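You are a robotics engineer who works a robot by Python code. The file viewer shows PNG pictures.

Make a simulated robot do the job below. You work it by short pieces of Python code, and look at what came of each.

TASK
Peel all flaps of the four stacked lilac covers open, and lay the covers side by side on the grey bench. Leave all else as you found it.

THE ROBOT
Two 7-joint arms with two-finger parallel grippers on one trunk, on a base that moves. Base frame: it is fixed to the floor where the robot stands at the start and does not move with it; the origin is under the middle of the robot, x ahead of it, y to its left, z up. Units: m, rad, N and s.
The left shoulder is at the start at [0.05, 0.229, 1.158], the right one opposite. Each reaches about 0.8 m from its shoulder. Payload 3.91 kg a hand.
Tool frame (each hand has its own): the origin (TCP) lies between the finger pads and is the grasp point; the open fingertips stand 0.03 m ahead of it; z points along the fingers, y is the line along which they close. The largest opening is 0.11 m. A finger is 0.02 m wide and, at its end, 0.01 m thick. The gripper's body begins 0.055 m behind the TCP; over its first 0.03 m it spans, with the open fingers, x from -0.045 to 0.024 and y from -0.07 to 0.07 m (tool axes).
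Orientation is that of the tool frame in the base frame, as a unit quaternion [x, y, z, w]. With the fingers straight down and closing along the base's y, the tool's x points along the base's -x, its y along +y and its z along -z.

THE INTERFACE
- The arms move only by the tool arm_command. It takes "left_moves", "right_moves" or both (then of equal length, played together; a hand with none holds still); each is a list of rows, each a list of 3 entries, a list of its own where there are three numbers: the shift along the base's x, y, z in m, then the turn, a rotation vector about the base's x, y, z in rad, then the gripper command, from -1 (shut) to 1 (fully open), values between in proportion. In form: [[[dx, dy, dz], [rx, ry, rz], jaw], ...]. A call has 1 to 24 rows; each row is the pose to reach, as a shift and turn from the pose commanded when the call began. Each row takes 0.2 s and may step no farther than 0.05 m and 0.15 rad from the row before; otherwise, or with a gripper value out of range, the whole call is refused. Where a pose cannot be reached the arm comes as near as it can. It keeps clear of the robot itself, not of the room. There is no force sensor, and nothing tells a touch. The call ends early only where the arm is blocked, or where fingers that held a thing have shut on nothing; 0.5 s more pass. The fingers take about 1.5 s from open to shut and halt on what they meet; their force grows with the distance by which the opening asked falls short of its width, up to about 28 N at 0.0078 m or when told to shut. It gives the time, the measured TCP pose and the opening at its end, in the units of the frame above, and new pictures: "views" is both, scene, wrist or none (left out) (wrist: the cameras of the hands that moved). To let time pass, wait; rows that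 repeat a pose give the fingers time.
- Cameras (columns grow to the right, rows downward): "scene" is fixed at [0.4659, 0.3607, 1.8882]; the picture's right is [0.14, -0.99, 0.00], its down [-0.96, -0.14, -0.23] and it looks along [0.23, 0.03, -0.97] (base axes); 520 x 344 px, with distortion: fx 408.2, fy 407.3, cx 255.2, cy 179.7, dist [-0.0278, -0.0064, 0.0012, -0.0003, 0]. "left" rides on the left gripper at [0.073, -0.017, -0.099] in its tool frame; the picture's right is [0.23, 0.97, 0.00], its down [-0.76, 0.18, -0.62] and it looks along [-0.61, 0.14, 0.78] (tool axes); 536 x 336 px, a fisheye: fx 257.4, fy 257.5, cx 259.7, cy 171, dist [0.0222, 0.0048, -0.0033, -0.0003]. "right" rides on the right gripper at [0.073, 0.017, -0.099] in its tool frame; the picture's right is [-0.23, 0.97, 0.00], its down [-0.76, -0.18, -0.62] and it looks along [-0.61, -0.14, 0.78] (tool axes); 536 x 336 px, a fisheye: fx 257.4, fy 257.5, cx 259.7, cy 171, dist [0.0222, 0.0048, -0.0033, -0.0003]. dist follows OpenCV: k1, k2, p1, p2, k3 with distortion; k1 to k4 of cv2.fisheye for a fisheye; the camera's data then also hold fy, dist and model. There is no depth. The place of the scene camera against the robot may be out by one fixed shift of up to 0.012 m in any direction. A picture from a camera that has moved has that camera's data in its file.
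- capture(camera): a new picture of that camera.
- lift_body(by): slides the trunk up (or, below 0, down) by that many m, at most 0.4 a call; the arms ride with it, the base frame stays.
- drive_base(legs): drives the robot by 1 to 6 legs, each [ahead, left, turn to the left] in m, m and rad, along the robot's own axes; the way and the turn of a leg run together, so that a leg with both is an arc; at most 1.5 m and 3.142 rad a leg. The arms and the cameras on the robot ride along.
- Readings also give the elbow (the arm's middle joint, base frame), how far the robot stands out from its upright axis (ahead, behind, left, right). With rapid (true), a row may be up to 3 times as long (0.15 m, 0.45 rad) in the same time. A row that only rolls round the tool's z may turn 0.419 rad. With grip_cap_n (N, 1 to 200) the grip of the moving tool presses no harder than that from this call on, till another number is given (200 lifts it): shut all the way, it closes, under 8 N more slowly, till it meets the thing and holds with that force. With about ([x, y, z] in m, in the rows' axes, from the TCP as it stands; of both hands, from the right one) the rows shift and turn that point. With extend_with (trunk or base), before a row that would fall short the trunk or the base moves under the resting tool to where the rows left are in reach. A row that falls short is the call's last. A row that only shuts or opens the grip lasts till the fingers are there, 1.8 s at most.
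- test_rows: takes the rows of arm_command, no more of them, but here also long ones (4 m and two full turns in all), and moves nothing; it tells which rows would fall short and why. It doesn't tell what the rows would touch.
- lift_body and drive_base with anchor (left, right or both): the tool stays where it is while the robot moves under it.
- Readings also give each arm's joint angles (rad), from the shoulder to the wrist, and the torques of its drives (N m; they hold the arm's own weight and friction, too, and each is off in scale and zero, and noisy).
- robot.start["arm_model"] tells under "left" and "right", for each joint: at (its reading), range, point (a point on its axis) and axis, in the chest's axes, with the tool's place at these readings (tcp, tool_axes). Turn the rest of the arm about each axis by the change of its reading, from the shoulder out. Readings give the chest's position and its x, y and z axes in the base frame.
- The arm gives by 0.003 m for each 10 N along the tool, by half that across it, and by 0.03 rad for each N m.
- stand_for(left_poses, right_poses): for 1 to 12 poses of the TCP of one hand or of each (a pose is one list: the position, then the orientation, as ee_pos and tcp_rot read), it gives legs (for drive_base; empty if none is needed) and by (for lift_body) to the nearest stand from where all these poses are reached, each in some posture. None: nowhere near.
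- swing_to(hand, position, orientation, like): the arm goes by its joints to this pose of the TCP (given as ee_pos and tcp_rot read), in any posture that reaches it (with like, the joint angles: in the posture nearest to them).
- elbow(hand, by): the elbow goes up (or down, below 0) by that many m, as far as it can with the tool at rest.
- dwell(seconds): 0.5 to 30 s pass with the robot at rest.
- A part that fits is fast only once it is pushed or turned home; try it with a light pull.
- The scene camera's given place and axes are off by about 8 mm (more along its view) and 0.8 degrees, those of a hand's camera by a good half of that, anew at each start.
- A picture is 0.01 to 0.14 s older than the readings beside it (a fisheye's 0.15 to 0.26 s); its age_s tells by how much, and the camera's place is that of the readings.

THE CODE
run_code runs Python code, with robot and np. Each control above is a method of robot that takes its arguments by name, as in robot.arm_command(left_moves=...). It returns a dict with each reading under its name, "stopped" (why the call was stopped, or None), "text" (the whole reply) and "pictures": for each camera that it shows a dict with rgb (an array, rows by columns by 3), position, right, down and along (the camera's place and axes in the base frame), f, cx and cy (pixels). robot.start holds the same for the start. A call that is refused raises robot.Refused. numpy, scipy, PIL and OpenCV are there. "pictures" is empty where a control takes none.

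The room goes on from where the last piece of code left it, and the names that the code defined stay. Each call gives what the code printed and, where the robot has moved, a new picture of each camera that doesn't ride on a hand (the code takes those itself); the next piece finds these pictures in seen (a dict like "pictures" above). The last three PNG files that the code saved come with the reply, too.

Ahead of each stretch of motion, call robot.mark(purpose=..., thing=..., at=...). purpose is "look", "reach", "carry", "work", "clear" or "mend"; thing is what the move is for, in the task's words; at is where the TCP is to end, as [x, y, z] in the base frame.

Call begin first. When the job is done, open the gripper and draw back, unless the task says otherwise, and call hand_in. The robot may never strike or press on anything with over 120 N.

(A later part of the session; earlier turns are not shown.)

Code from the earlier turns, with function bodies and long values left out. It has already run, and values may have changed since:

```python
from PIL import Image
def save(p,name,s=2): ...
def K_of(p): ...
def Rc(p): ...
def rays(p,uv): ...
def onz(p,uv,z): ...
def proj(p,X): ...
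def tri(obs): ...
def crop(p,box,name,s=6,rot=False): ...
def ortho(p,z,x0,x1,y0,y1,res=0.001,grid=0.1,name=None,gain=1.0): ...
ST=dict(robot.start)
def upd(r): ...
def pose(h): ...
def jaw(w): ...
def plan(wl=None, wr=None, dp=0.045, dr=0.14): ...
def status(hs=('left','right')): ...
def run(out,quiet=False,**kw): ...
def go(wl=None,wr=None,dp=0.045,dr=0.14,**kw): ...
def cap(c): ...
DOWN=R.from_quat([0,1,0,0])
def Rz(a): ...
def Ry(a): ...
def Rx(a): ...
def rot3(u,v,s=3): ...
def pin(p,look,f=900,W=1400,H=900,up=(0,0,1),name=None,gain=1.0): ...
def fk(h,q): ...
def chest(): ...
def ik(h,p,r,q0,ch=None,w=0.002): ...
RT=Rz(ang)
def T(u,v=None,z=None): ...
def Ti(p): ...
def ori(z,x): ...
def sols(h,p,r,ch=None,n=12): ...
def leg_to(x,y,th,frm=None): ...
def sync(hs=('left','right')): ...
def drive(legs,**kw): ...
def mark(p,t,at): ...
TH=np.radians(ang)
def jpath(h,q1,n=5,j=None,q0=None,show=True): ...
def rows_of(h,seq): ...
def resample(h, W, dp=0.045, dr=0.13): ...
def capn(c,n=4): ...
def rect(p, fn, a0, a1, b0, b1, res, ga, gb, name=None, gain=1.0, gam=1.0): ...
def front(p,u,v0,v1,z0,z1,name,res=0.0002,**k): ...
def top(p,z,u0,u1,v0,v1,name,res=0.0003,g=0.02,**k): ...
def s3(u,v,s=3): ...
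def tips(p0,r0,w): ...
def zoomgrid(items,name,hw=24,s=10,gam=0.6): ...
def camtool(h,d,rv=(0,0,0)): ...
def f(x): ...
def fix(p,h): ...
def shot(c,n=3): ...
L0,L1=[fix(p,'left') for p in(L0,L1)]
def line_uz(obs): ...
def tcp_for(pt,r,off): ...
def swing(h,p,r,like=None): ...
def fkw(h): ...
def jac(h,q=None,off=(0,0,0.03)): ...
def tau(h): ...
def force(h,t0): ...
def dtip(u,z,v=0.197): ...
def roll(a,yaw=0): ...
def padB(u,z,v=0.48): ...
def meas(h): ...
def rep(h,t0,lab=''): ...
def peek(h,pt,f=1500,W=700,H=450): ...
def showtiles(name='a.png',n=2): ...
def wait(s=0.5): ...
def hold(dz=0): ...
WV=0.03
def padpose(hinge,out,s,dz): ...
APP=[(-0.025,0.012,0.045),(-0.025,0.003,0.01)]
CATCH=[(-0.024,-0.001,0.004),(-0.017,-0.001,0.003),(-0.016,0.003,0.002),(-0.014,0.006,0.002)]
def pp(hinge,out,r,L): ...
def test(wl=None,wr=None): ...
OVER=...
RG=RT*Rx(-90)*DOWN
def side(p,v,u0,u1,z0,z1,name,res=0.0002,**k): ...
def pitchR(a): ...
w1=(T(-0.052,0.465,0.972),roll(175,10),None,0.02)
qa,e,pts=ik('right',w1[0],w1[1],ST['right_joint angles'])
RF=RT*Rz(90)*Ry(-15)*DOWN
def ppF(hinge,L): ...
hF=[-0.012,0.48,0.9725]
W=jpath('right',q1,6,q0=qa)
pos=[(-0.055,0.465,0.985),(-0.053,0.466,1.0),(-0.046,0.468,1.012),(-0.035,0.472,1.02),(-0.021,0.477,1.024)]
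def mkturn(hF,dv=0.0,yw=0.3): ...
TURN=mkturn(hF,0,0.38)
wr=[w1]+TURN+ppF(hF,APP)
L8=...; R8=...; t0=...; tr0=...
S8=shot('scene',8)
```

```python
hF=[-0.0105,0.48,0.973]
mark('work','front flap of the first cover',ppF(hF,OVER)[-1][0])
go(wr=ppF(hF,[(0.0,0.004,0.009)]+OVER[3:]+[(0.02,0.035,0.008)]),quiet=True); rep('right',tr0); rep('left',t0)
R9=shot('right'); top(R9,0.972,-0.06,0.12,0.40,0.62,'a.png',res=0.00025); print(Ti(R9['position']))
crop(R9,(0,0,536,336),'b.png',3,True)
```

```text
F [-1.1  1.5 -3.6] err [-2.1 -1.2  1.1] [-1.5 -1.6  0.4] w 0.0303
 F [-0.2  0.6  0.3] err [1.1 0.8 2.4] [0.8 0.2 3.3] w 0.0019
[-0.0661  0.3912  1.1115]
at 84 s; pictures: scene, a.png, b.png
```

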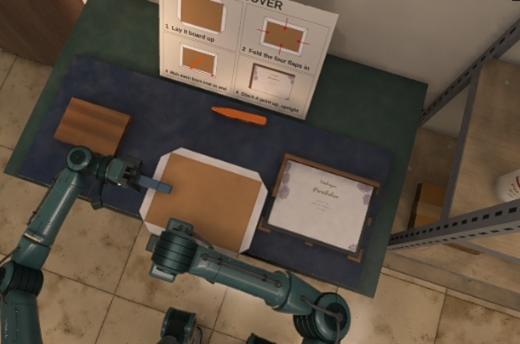

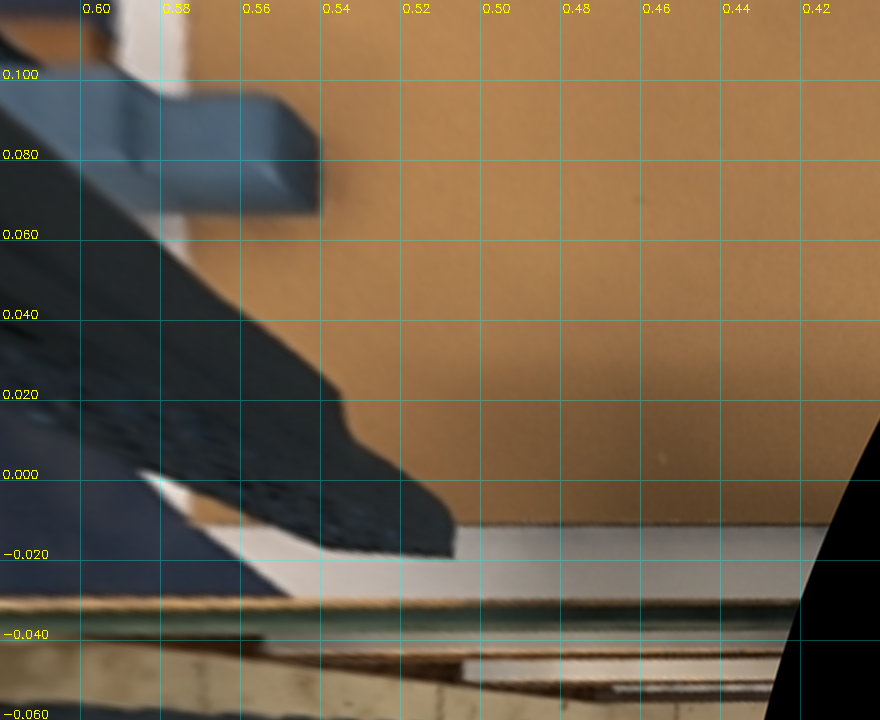

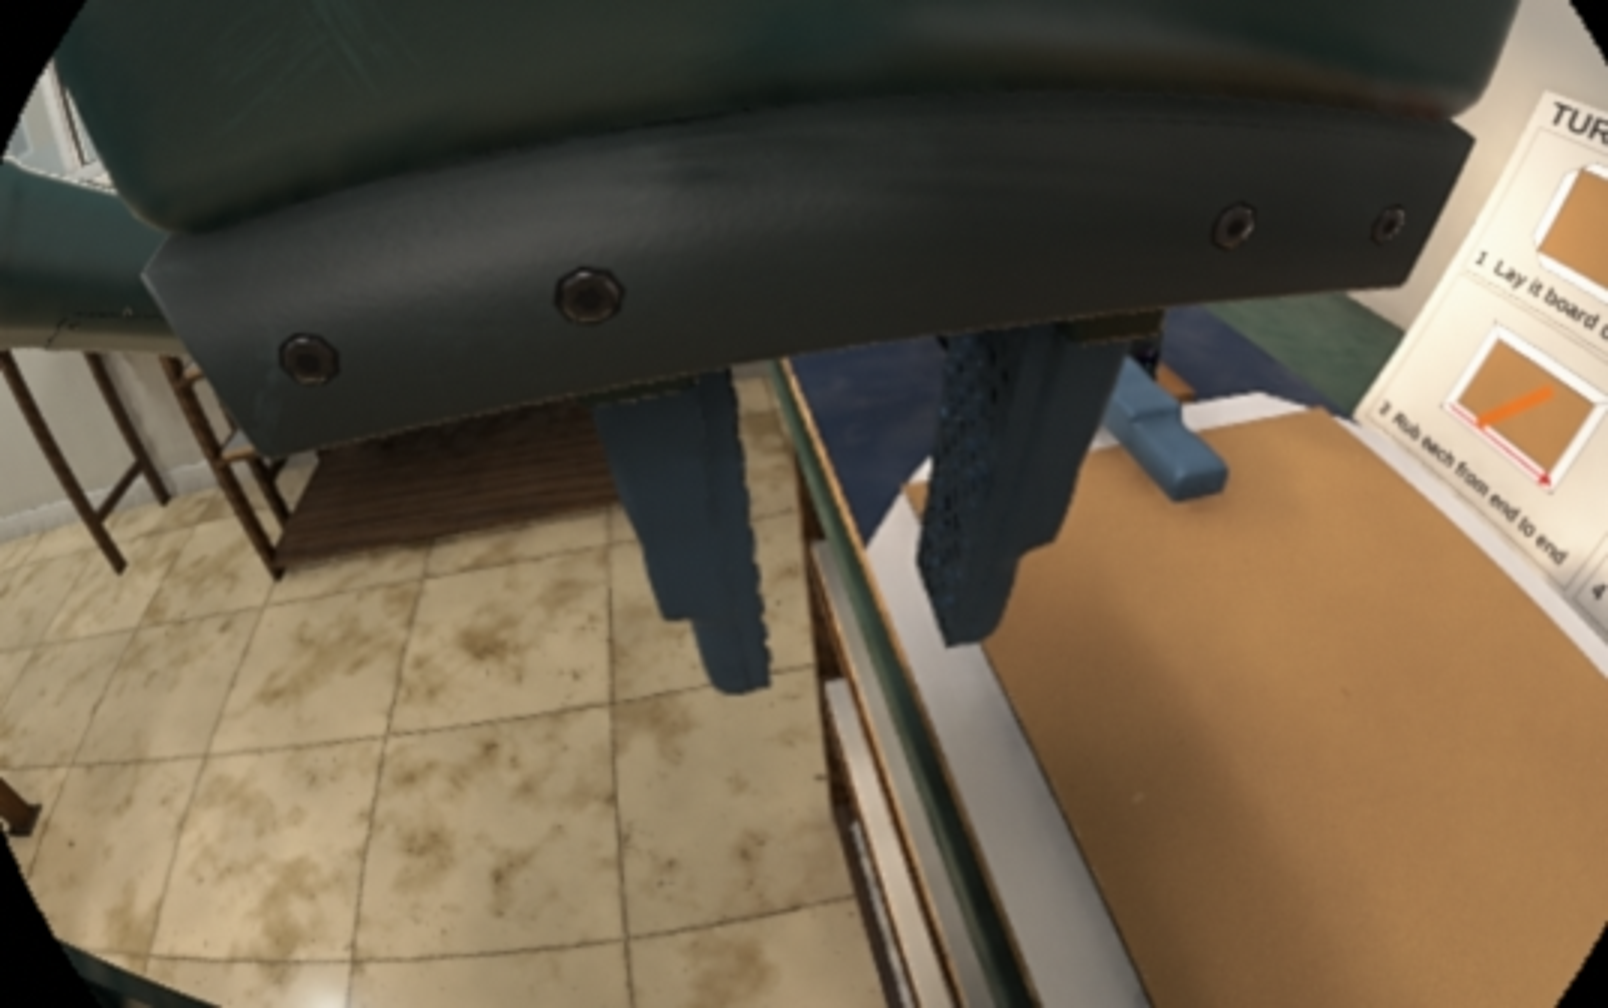

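```python
RC=RT*ori([1,0,0],[0,-1,0])
RDr=RT*Rz(42)*Ry(-45)*DOWN
wl=[(T(0.06,0.565,0.965),RT*Rz(15)*RT.inv()*RG,-1),(T(0.03,0.53,0.955),RT*Rz(55)*RT.inv()*RG,-1),(T(0.02,0.48,0.945),RC,-1)]
wr=[(T(-0.04,0.38,1.05),RT*Rz(75)*Ry(-25)*DOWN,jaw(0.02)),(T(0.0,0.29,1.05),RT*Rz(55)*Ry(-37)*DOWN,-1),(T(0.04,0.24,1.05),RDr,-1)]
test(wl,wr)
for h,w in(('left',wl),('right',wr)):
    q=np.array(ST[h+'_joint angles'])
    for x in plan(wl,wr)[h][1::2]:
        q,e,pts=ik(h,x[0],x[1],q); print(h,q.round(2),round(e,4),Ti(pts[3]).round(2))
top(R9,0.0,-2.0,0.3,0.0,2.4,'a.png',res=0.003,g=0.2)
top(L1,0.0,-2.0,0.3,0.0,2.4,'b.png',res=0.003,g=0.2)
```

```text
every row is in reach
left [ 0.48  0.84 -0.5   1.42  2.5  -1.2   0.01] 0.0 [-0.27  0.8   0.98]
left [ 0.27  0.91 -0.4   1.67  2.5  -0.85  0.01] 0.0 [-0.31  0.81  0.97]
left [ 0.06  0.93 -0.34  1.93  2.45 -0.41  0.01] 0.0 [-0.35  0.82  0.97]
left [-0.17  0.52 -0.08  2.12  1.33 -0.39  0.8 ] 0.0001 [-0.41  0.73  0.89]
left [-0.25  0.05 -0.01  2.22  0.78 -0.51  0.91] 0.0 [-0.44  0.59  0.85]
left [-0.33 -0.33 -0.05  2.23  0.45 -0.42  0.82] 0.0 [-0.46  0.47  0.88]
right [ 1.27  0.16 -1.05  1.84  1.32 -1.72  0.14] 0.0 [-0.08  0.08  1.08]
right [ 1.19  0.34 -0.96  2.01  1.28 -1.68  0.23] 0.0 [-0.1   0.03  1.06]
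right [ 1.13  0.47 -0.89  2.09  1.23 -1.62  0.28] 0.0 [-0.11 -0.01  1.05]
right [ 1.05  0.59 -0.82  2.15  1.18 -1.55  0.33] 0.0 [-0.14 -0.05  1.04]
right [ 1.01  0.65 -0.78  2.16  1.13 -1.49  0.35] 0.0 [-0.15 -0.06  1.03]
right [ 0.96  0.7  -0.75  2.17  1.07 -1.44  0.38] 0.0 [-0.17 -0.08  1.03]
at 84 s; pictures: scene, a.png, b.png
```

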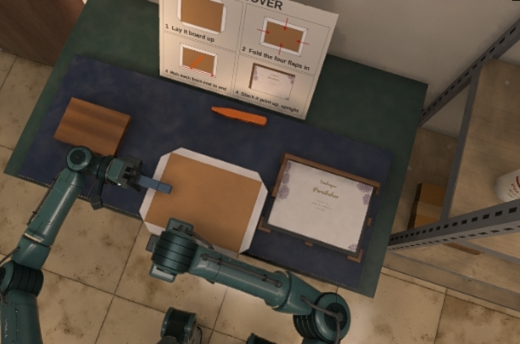

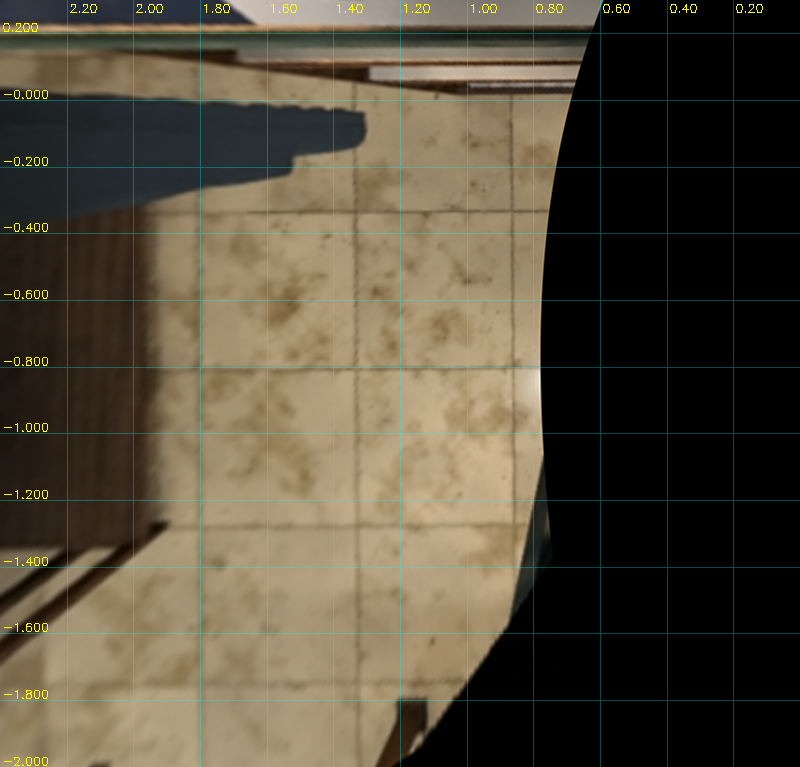

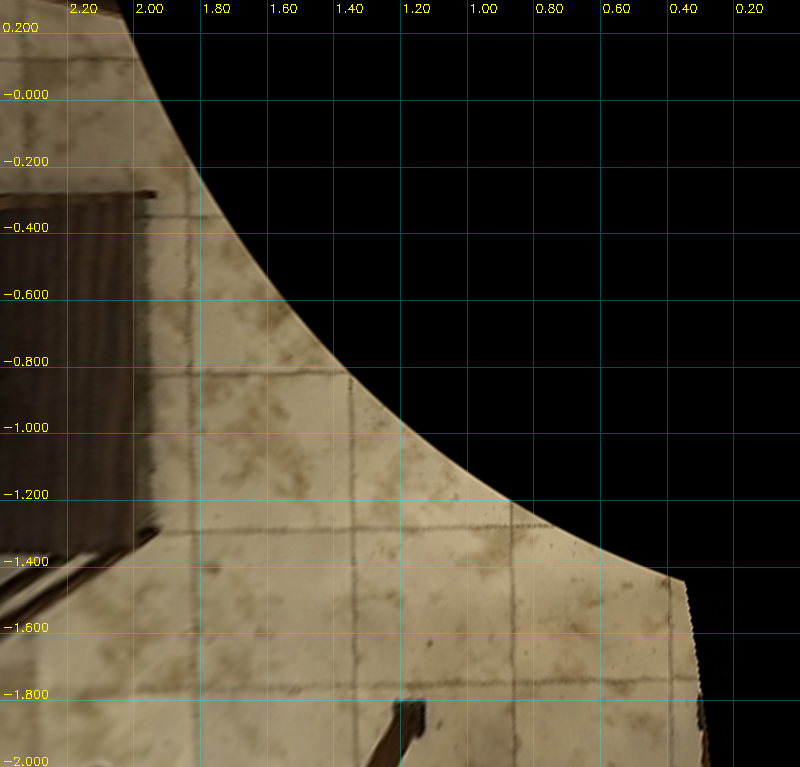

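```python
wl=[(T(0.07,0.56,0.965),RT*Rz(15)*RT.inv()*RG,-1),(T(0.06,0.47,0.955),RT*Rz(55)*RT.inv()*RG,-1),(T(0.06,0.36,0.945),RC,-1)]
wr=[(T(-0.04,0.36,1.05),RT*Rz(75)*Ry(-25)*DOWN,jaw(0.02)),(T(0.01,0.27,1.05),RT*Rz(55)*Ry(-37)*DOWN,-1),(T(0.08,0.22,1.05),RDr,-1)]
CARRY=(wl,wr)
if test(wl,wr):
    mark('carry','first opened cover',T(-0.43,1.855,0.842))
    r=go(wl,wr); print(ST['stands out'])
    if not r['stopped']:
        def bp(u,v,deg): p=T(u,v,0); return [p[0],p[1],TH+np.radians(deg)]
        def route(pts):
            frm=ST['robot x, y, heading']; L=[]
            for p in pts: L.append(leg_to(*p,frm=frm)); frm=p
            return L
        legs=route([bp(-0.70,0.62,0),bp(-0.70,1.12,90)]); print(legs)
```

```text
every row is in reach
left pos [0.5774 0.4067 0.9436] err [-0.0005  0.0011 -0.0014] rerr [0.001 0.003 0.006] w 0.0019 
   q [0.45, 0.253, -1.136, 1.885, 2.194, 1.243, -0.269] tau [9.98, -2.21, 3.58, 5.54, -1.09, -0.39, 0.03] elb [0.3302, 0.7265, 0.8855]
right pos [0.5729 0.2632 1.0474] err [-0.     -0.0011 -0.0026] rerr [-0.004 -0.001  0.004] w 0.0 
   q [0.962, 0.738, -0.721, 2.019, 1.098, -1.347, 0.251] tau [16.55, 2.29, 5.05, 1.38, -0.29, 0.68, 0.09] elb [0.2711, 0.012, 1.0309]
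t 87.2 base [0.0938, 0.473, -0.169] chest [0.0945, 0.4748, 1.1584]
[0.535, 0.295, 0.35, 0.501]
[[-0.2704245452988013, 0.2801644376692121, -0.008285725521896214], [0.3926990816987243, 0.39269908169872436, 1.5707963267948966]]
at 87 s; pictures: scene
```

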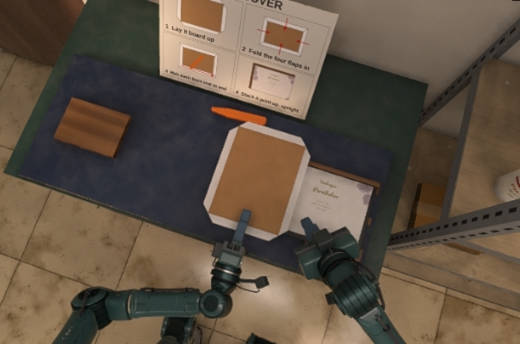

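```python
drive(legs); status()
L10=shot('left'); R10=shot('right')
crop(R10,(0,0,536,336),'a.png',3,True)
pin(L10,T(-0.95,2.1,0.84),f=700,W=1400,H=700,name='b.png')
top(R10,0.84,-1.45,-0.15,1.7,2.7,'c.png',res=0.0012,g=0.1)
```

```text
stopped None [-0.013, 1.2909, 1.346] t 94.1
left pos [0.0774 1.7701 0.9456] err [0. 0. 0.] rerr [0. 0. 0.] w 0.0019 
   q [0.45, 0.255, -1.136, 1.888, 2.196, 1.239, -0.269] tau [10.27, -2.87, 3.54, 5.21, -1.19, -0.23, -0.03] elb [-0.2573, 1.5398, 0.8863]
right pos [0.2202 1.7575 1.0485] err [0. 0. 0.] rerr [0. 0. 0.] w 0.0 
   q [0.962, 0.738, -0.719, 2.023, 1.098, -1.349, 0.251] tau [16.3, 2.26, 4.89, 1.29, -0.19, 0.72, 0.07] elb [0.4589, 1.446, 1.0356]
t 94.1 base [-0.013, 1.2909, 1.346] chest [-0.0133, 1.2902, 1.1572]
at 94 s; pictures: scene, a.png, b.png, c.png
```

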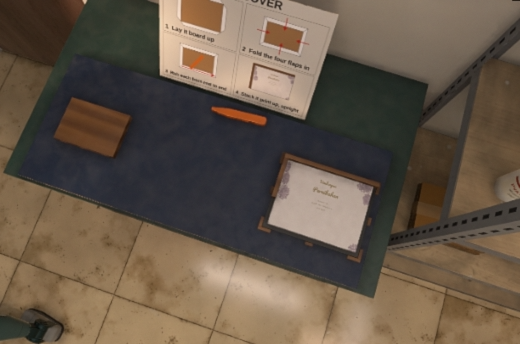

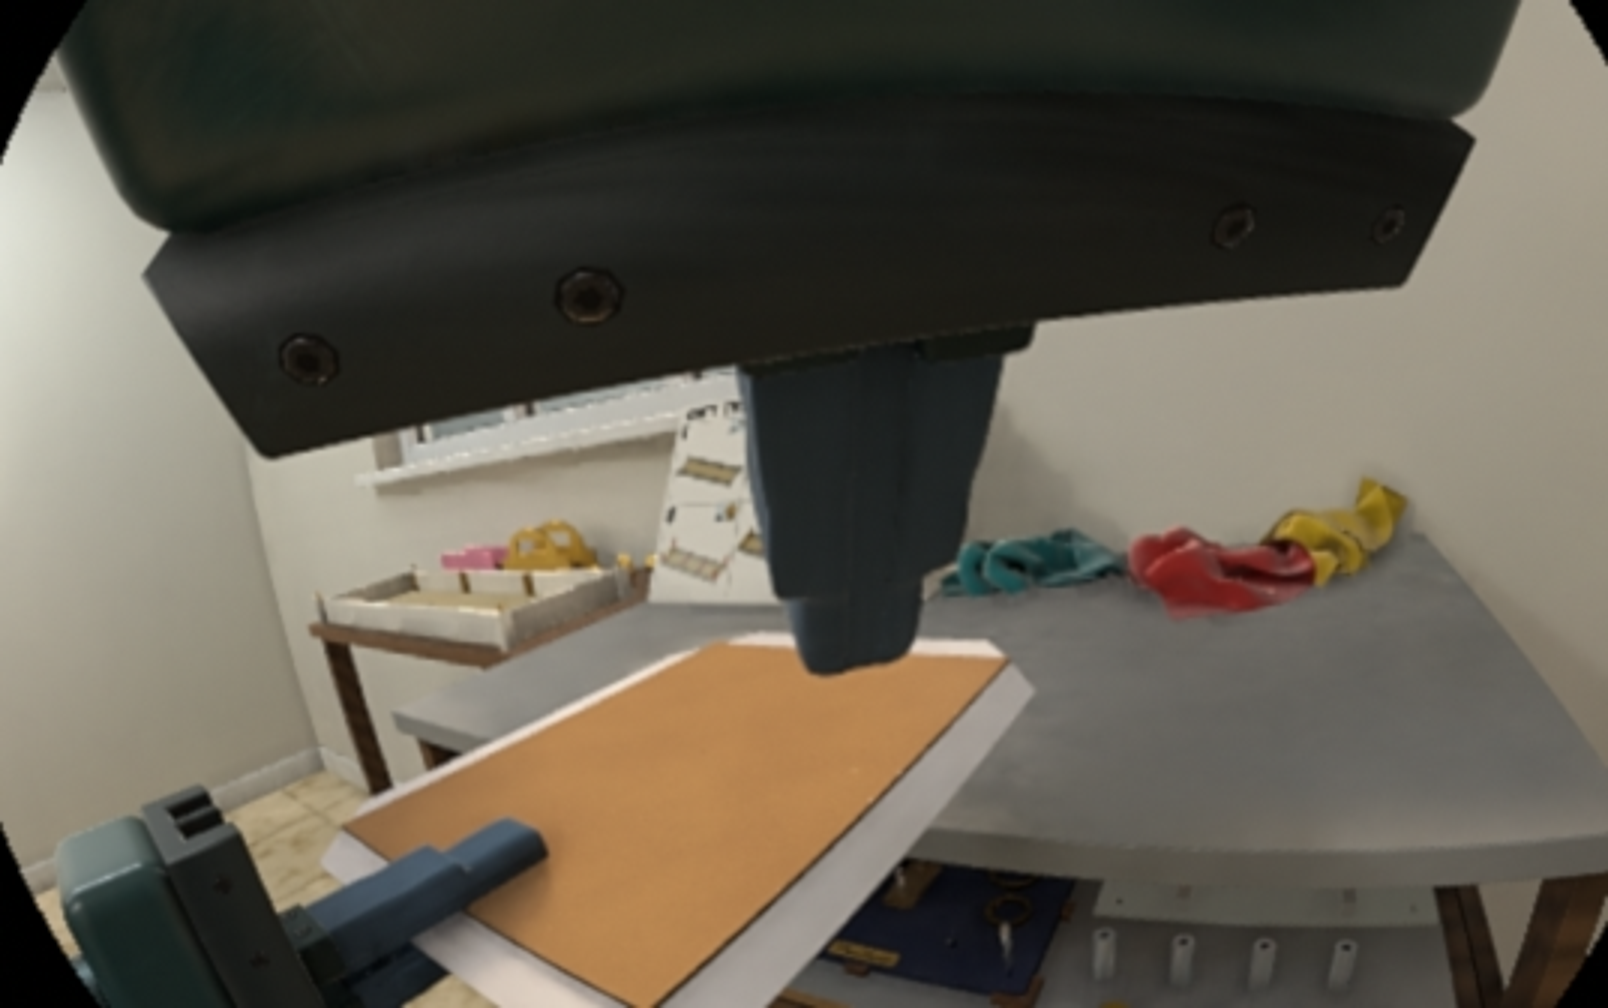

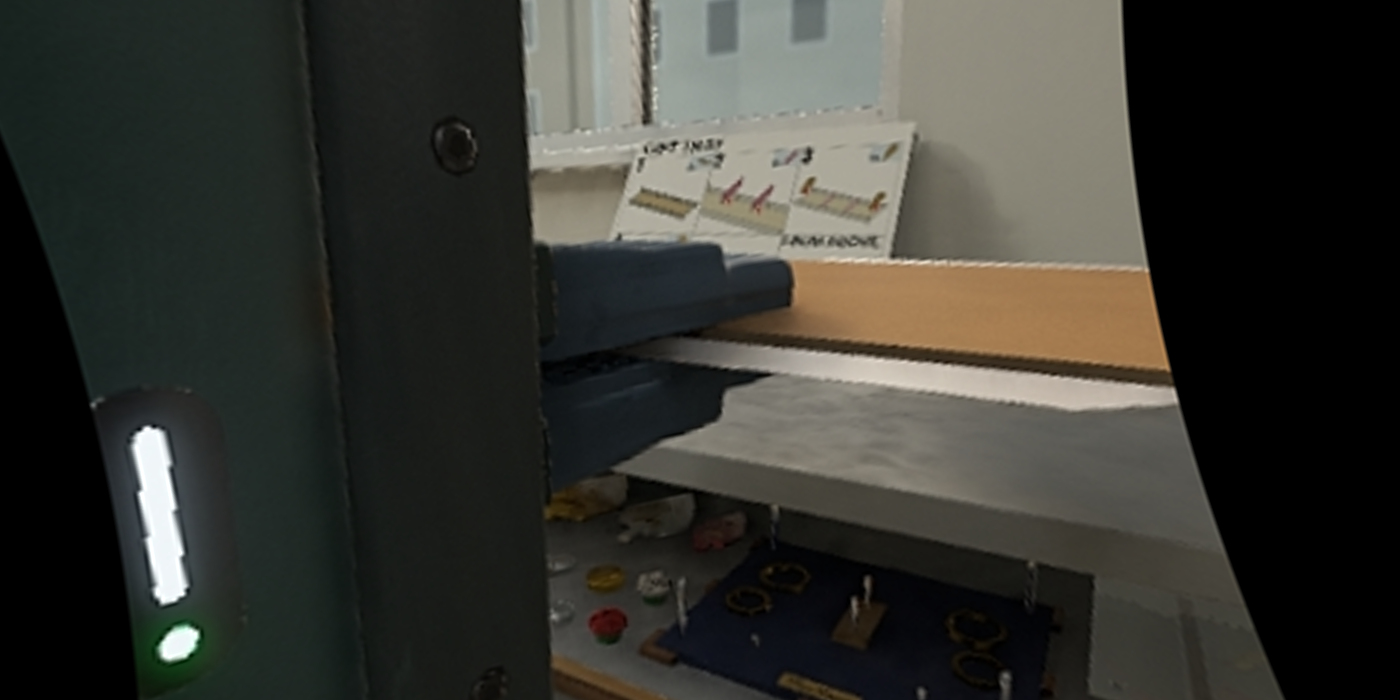

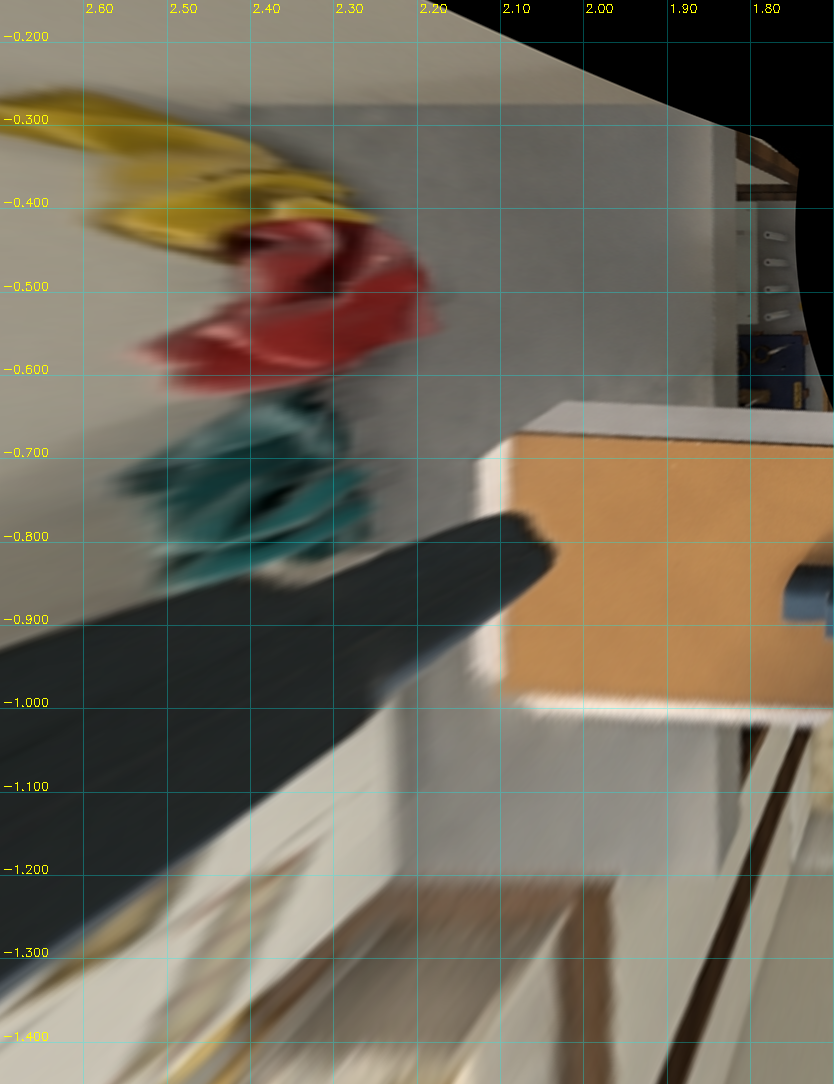

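```python
vL=pin(L10,T(-0.95,2.1,0.84),f=700,W=1400,H=700)
def line_vz(obs):
    A=[];b=[]
    for p,uv in obs:
        d=RT.inv().apply(rays(p,uv)[0]); o=Ti(p['position']); n=np.array([d[2],-d[1]]); n/=np.linalg.norm(n); A.append(n); b.append(n@o[[1,2]])
    return np.linalg.lstsq(np.array(A),np.array(b),rcond=None)[0]
print(Ti(L10['position']),Ti(R10['position']))
print('top edge',line_vz([(vL,(1000,504)),(R10,rot3(1100,846))]))
print('low edge',line_vz([(vL,(1000,553)),(R10,rot3(1100,879))]))
X,e=tri([(R10,rot3(393,714)),(L1,rot3(737,557))]); print('left corner',Ti(X),e)
X,e=tri([(R10,rot3(866,954)),(vL,(822,690))]); print('label',Ti(X),e)
a=top(R10,0.815,-1.35,-0.2,1.75,2.35,None,res=0.001,g=0.05); b=top(L10,0.815,-1.35,-0.2,1.75,2.35,None,res=0.001,g=0.05)
Image.fromarray(np.hstack([a,b])).save('a.png')
```

```text
[-0.6067  1.5091  0.9639] [-0.4754  1.5282  1.0661]
top edge [1.8534 0.8322]
low edge [1.864  0.8027]
left corner [-1.2882  1.8757  0.8175] [0.008156263729682298, 0.008156263729682598]
label [-0.7545  1.9357  0.6387] [0.0009504557730622645, 0.0009504557730625654]
at 94 s; pictures: a.png
```

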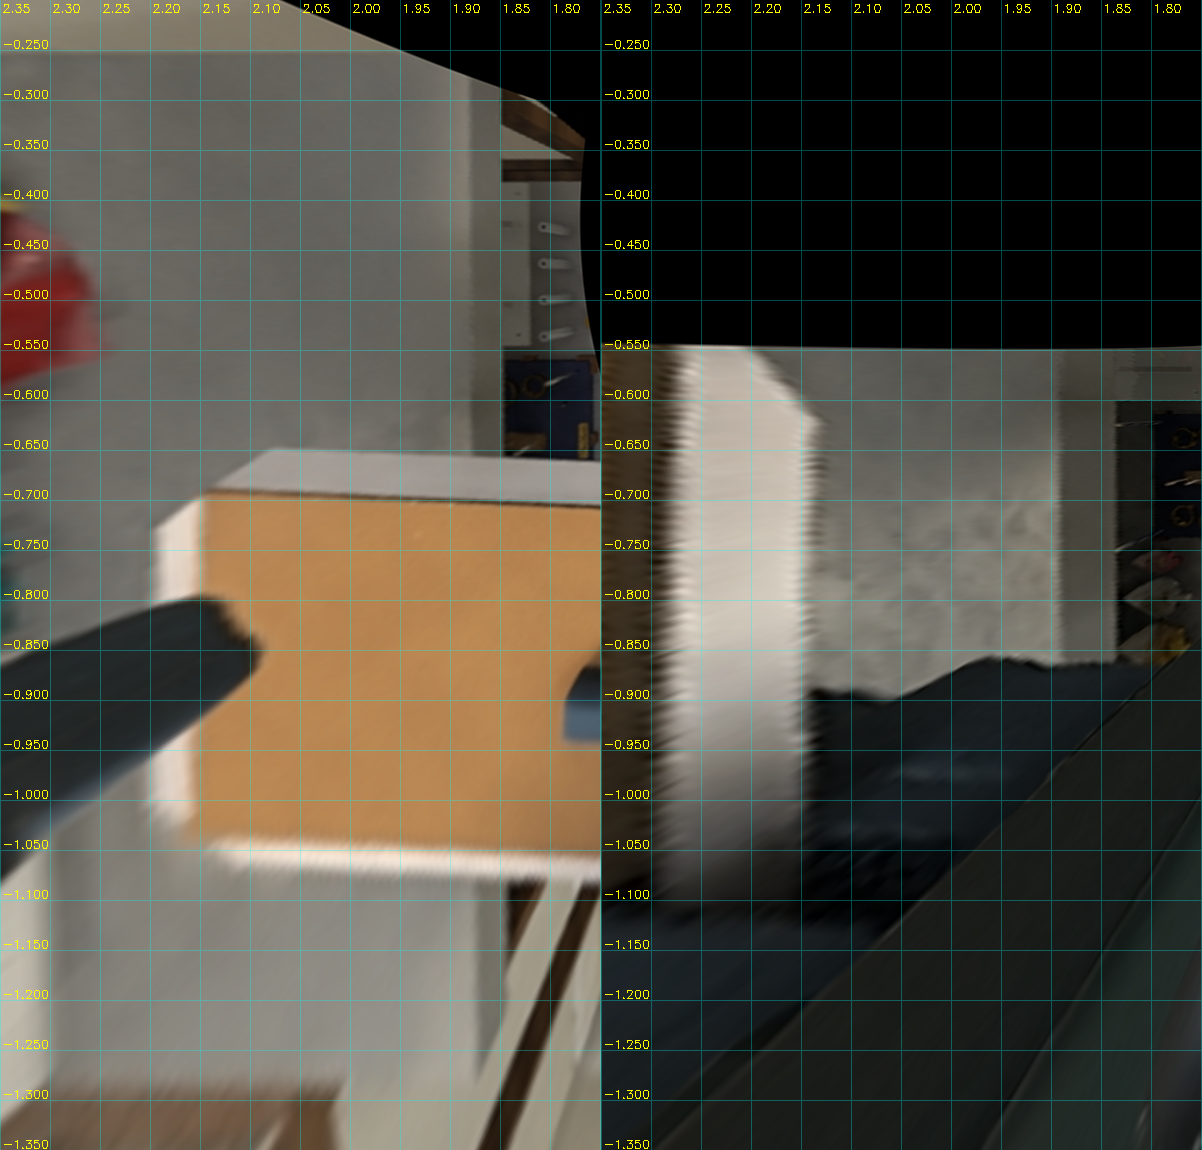

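```python
mark('carry','first opened cover',T(-0.405,1.83,0.827))
drive(route([bp(-0.42,1.33,90)])); print(Ti([*ST['robot x, y, heading'][:2],0]),np.degrees(ST['robot x, y, heading'][2]-TH))
L11=shot('left'); R11=shot('right'); print(Ti(L11['position']),Ti(R11['position']),Ti(pose('left')[0]))
crop(R11,(0,0,536,336),'b.png',2,True)
a=top(R11,0.825,-1.35,-0.2,1.75,2.35,None,res=0.001,g=0.05); b=top(L11,0.825,-1.35,-0.2,1.75,2.35,None,res=0.001,g=0.05)
Image.fromarray(np.hstack([a,b])).save('a.png')
```

```text
stopped None [0.273, 1.4371, 1.399] t 97.2
[-0.4221  1.3216  0.    ] 90.31451937912156
[-0.3673  1.7081  0.9634] [-0.2358  1.7342  1.0667] [-0.4384  1.8106  0.9438]
at 97 s; pictures: scene, b.png, a.png
```

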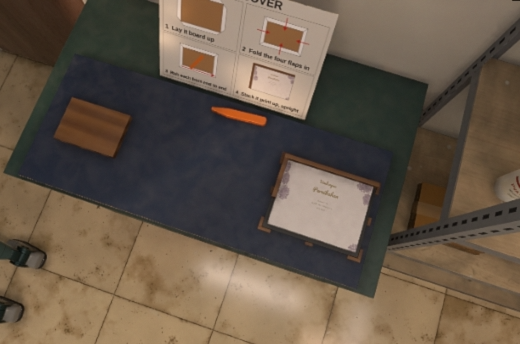

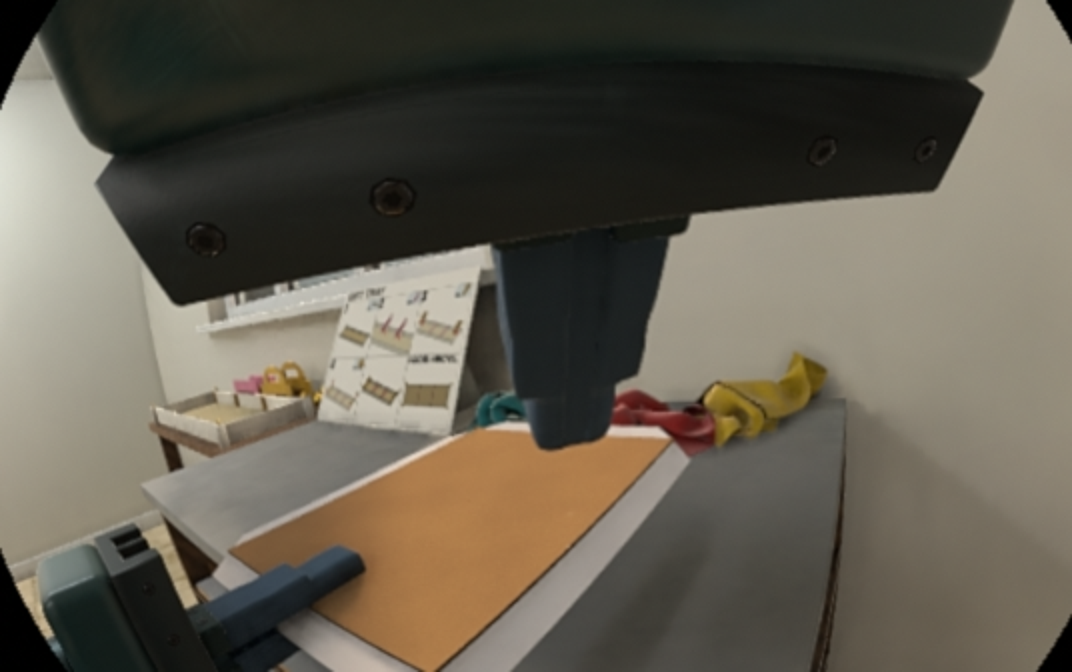

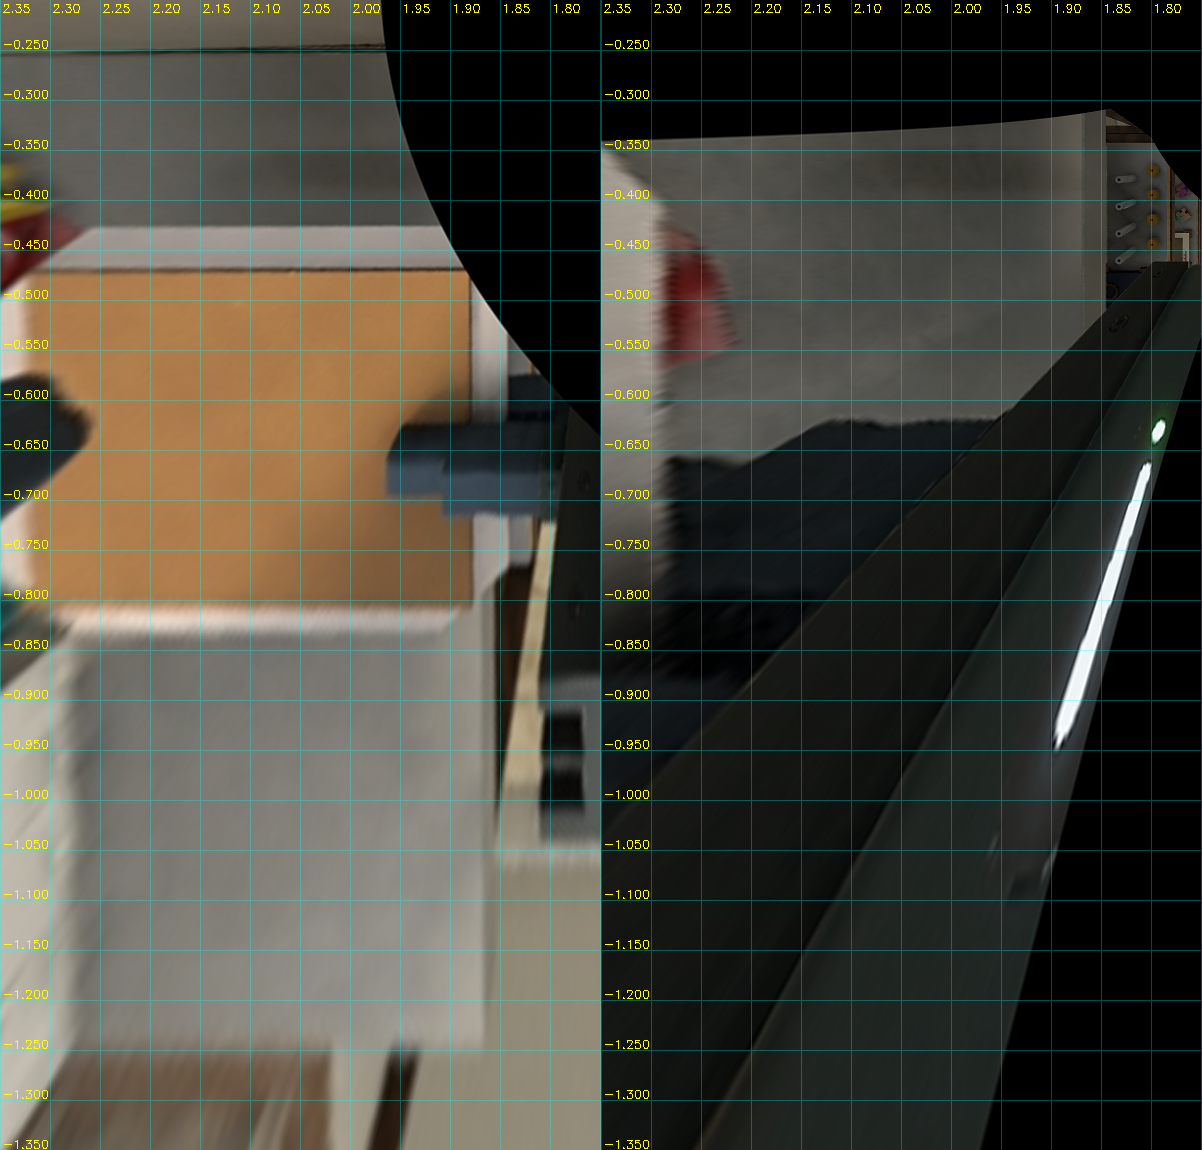

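```python
RB=RT*Rz(90)
RCb=RB*ori([1,0,0],[0,-1,0]); RDb=RB*Rz(42)*Ry(-45)*DOWN
def rtip(u,v,z): return tcp_for(T(u,v,z),RDb,[0.0095,0,0.03])
US=-0.395
wl=[(T(US,1.825,0.865),RCb,-1,0.03),(T(US,1.825,0.848),RCb,-1,0.006)]; wr=[(rtip(US,1.92,0.92),RDb,-1),(rtip(US,1.92,0.89),RDb,-1)]
assert test(wl+[(T(US,1.828,0.826),RCb,-1)]*2,wr+[(rtip(US,1.92,0.826),RDb,-1),(rtip(US,2.02,0.826),RDb,-1)])
go(wl,wr); wait(0.5)
L12=shot('left'); R12=shot('right'); print(Ti(L12['position']),Ti(R12['position']))
a=top(L11,0.825,-0.56,-0.32,1.8,1.95,None,res=0.0003,g=0.02,gam=0.6); b=top(L12,0.825,-0.56,-0.32,1.8,1.95,None,res=0.0003,g=0.02,gam=0.6); c=top(L10,0.825,-0.8,-0.56,1.8,1.95,None,res=0.0003,g=0.02,gam=0.6)
Image.fromarray(np.hstack([a[:800],b[:800],c[:800]])).save('a.png')
pin(L12,T(US,1.87,0.835),f=600,W=1200,H=600,name='b.png',gain=1.5)
crop(R12,(0,0,536,336),'c.png',2,True)
```

```text
every row is in reach
left pos [0.3867 1.9292 0.8493] err [-0.0017  0.0013  0.0013] rerr [-0.003 -0.004  0.   ] w 0.0019 
   q [0.431, 0.108, -1.218, 1.473, 2.002, 1.161, 0.037] tau [10.29, -3.7, 3.01, 5.68, -1.13, 0.0, -0.05] elb [0.0671, 1.6649, 0.8778]
right pos [0.4126 2.0083 0.9165] err [-0.0002 -0.0008 -0.0014] rerr [ 0.004 -0.004  0.002] w 0.0 
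   q [0.885, 0.419, -0.92, 1.581, 0.817, -1.066, 0.145] tau [19.6, -0.05, 4.66, 2.74, -0.16, 0.61, 0.12] elb [0.6551, 1.6569, 0.9855]
t 99.0 base [0.2733, 1.4373, 1.399] chest [0.2723, 1.4407, 1.157]
[-0.3226  1.7242  0.8688] [-0.3233  1.8112  0.9361]
at 99 s; pictures: scene, a.png, b.png, c.png
```

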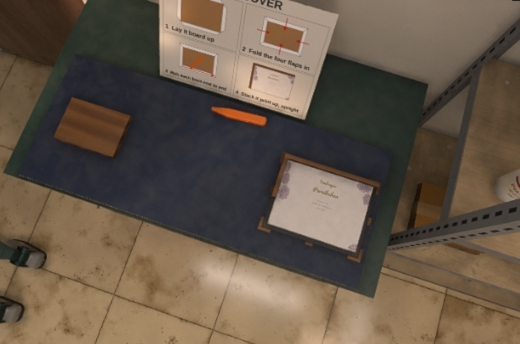

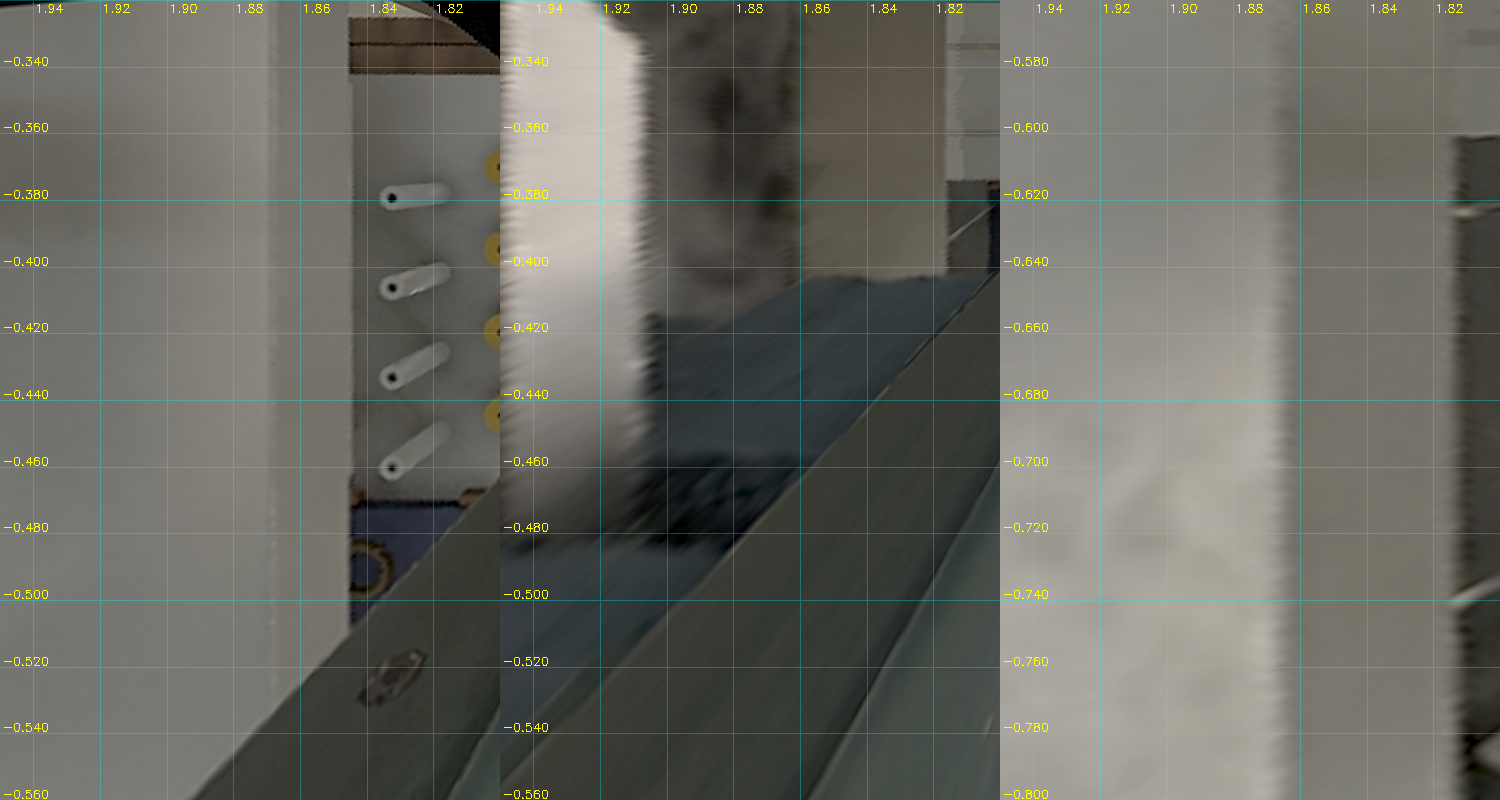

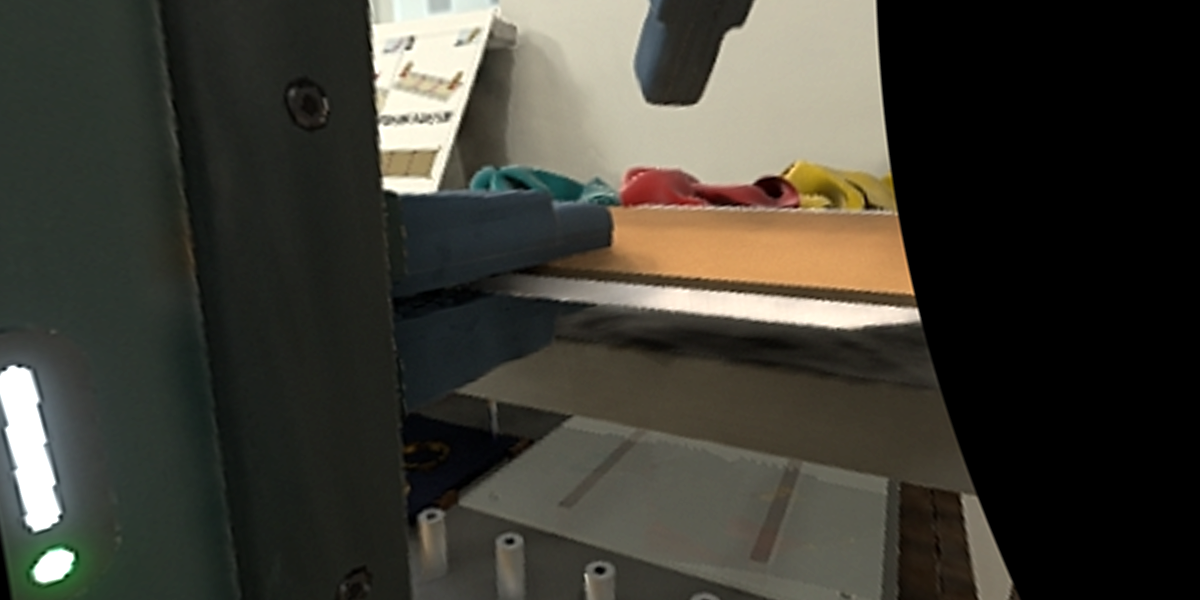

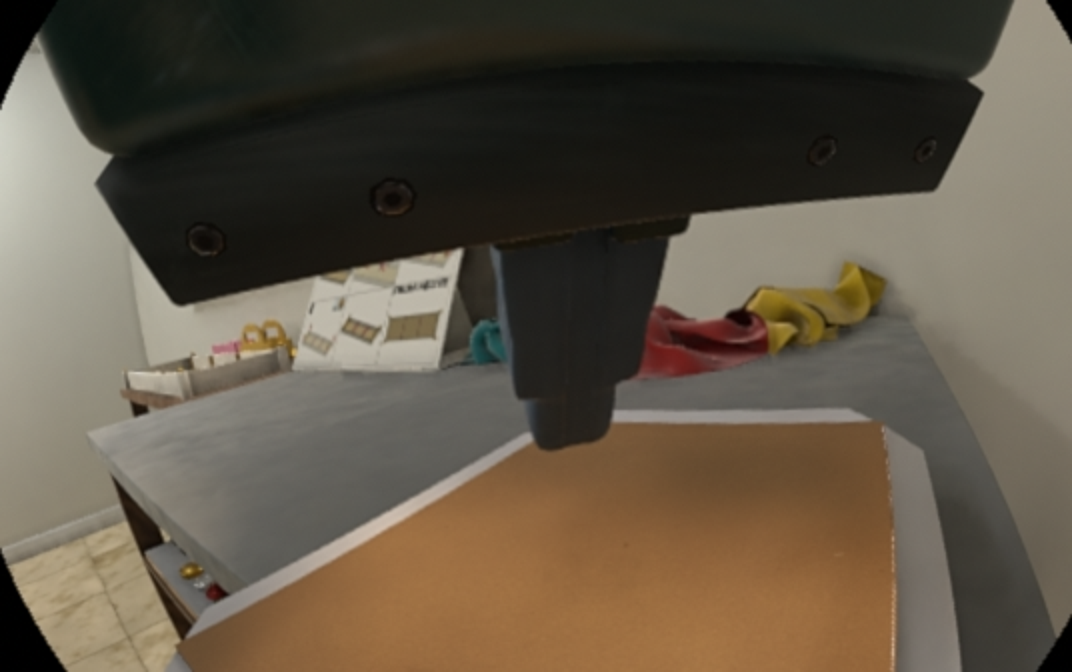

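```python
VE=1.871; ZB=0.823
wl=[(T(US,VE-0.039,ZB+0.005),RCb,-1,0.01),(T(US,VE-0.039,ZB+0.001),RCb,-1,0.002)]; wr=[(rtip(US,VE+0.068,ZB+0.025),RDb,-1),(rtip(US,VE+0.068,ZB+0.009),RDb,-1,0.008)]
assert test(wl+[wl[-1]]*2,wr+[(rtip(US,VE+0.068,ZB+0.003),RDb,-1),(rtip(US,VE+0.165,ZB+0.003),RDb,-1)])
t0=tau('left')
go(wl,wr,quiet=True); tr0=tau('right'); rep('left',t0); rep('right',tr0)
go(wr=[(rtip(US,VE+0.068,ZB+0.003),RDb,-1,0.003)],quiet=True); rep('left',t0); rep('right',tr0)
L12=shot('left'); pin(L12,T(US,1.87,0.83),f=800,W=1200,H=600,name='b.png',gain=1.5)
```

```text
every row is in reach
 F [0.3 1.  0.2] err [-0.1  2.2  0.8] [-2.   2.7  0.3] w 0.0019
 F [0. 0. 0.] err [-0.5 -0.3  0.4] [-3.   1.4 -0.2] w 0.0
 F [-0.1  0.1 -0.4] err [-0.1  2.   0.4] [-2.1  2.7 -0.2] w 0.0019
 F [ 1.2 -1.7  2.3] err [-0.6  0.  -0.1] [-2.6  2.   0. ] w 0.0
at 102 s; pictures: scene, b.png
```

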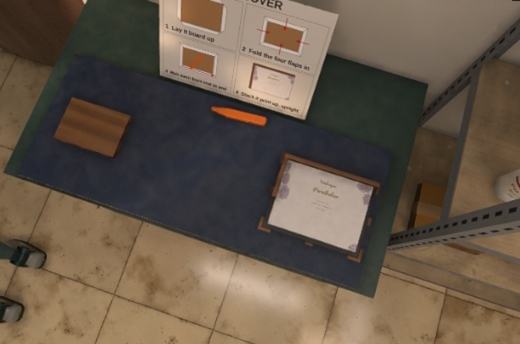

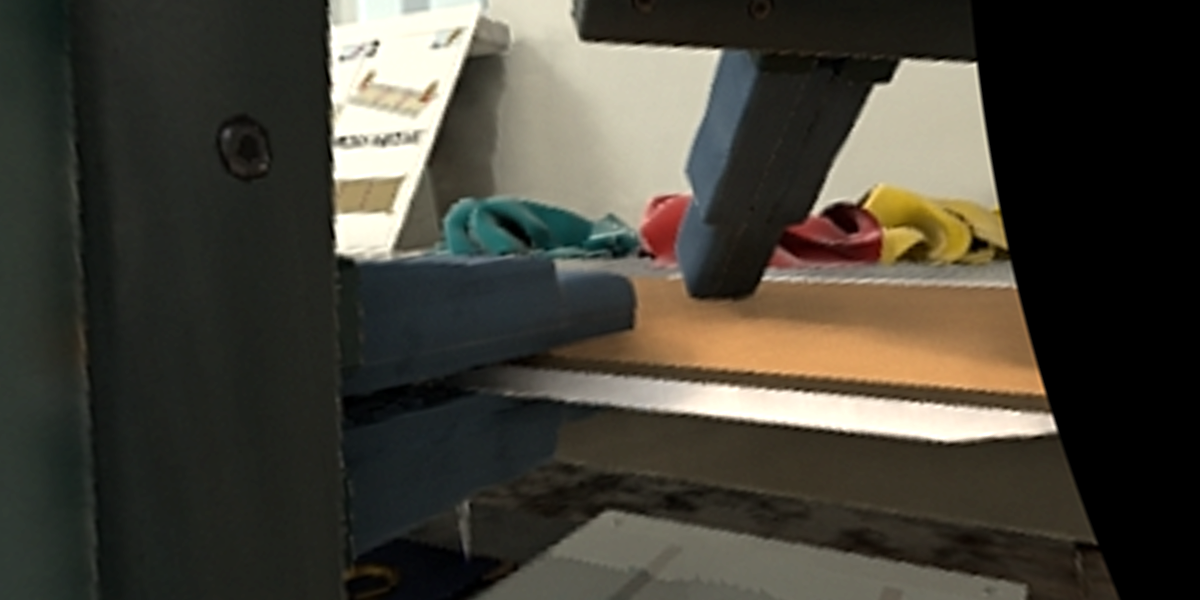

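```python
mark('carry','first opened cover',rtip(US,VE+0.163,ZB+0.001))
go(wl=[(None,None,jaw(0.025)),(T(US,VE-0.045,ZB+0.001),None,None,0.004)],wr=[(rtip(US,VE+0.068,ZB+0.0015),RDb,-1),(rtip(US,VE+0.069,ZB+0.001),RDb,-1)],quiet=True); rep('left',t0); rep('right',tr0)
if ST['left_gripper_width']>0.015:
    go(wr=[(rtip(US,VE+0.163,ZB+0.001),RDb,-1,0.015)],quiet=True); rep('right',tr0)
L13=shot('left'); pin(L13,T(US,1.92,0.83),f=900,W=1200,H=500,name='b.png',gain=1.5)
R13=shot('right'); crop(R13,(0,0,536,336),'c.png',2,True)
```

```text
F [0.1 0.6 0.8] err [-1.2  1.5  1.6] [-2.2  3.   0.7] w 0.0246
 F [ 0.1 -0.4  0.5] err [-0.4  1.7 -1. ] [-2.   2.8 -1.4] w 0.0
 F [-0.2  1.9 -2.4] err [ 1.3  0.4 -1.2] [-1.   2.  -1.7] w 0.0
at 105 s; pictures: scene, b.png, c.png
```

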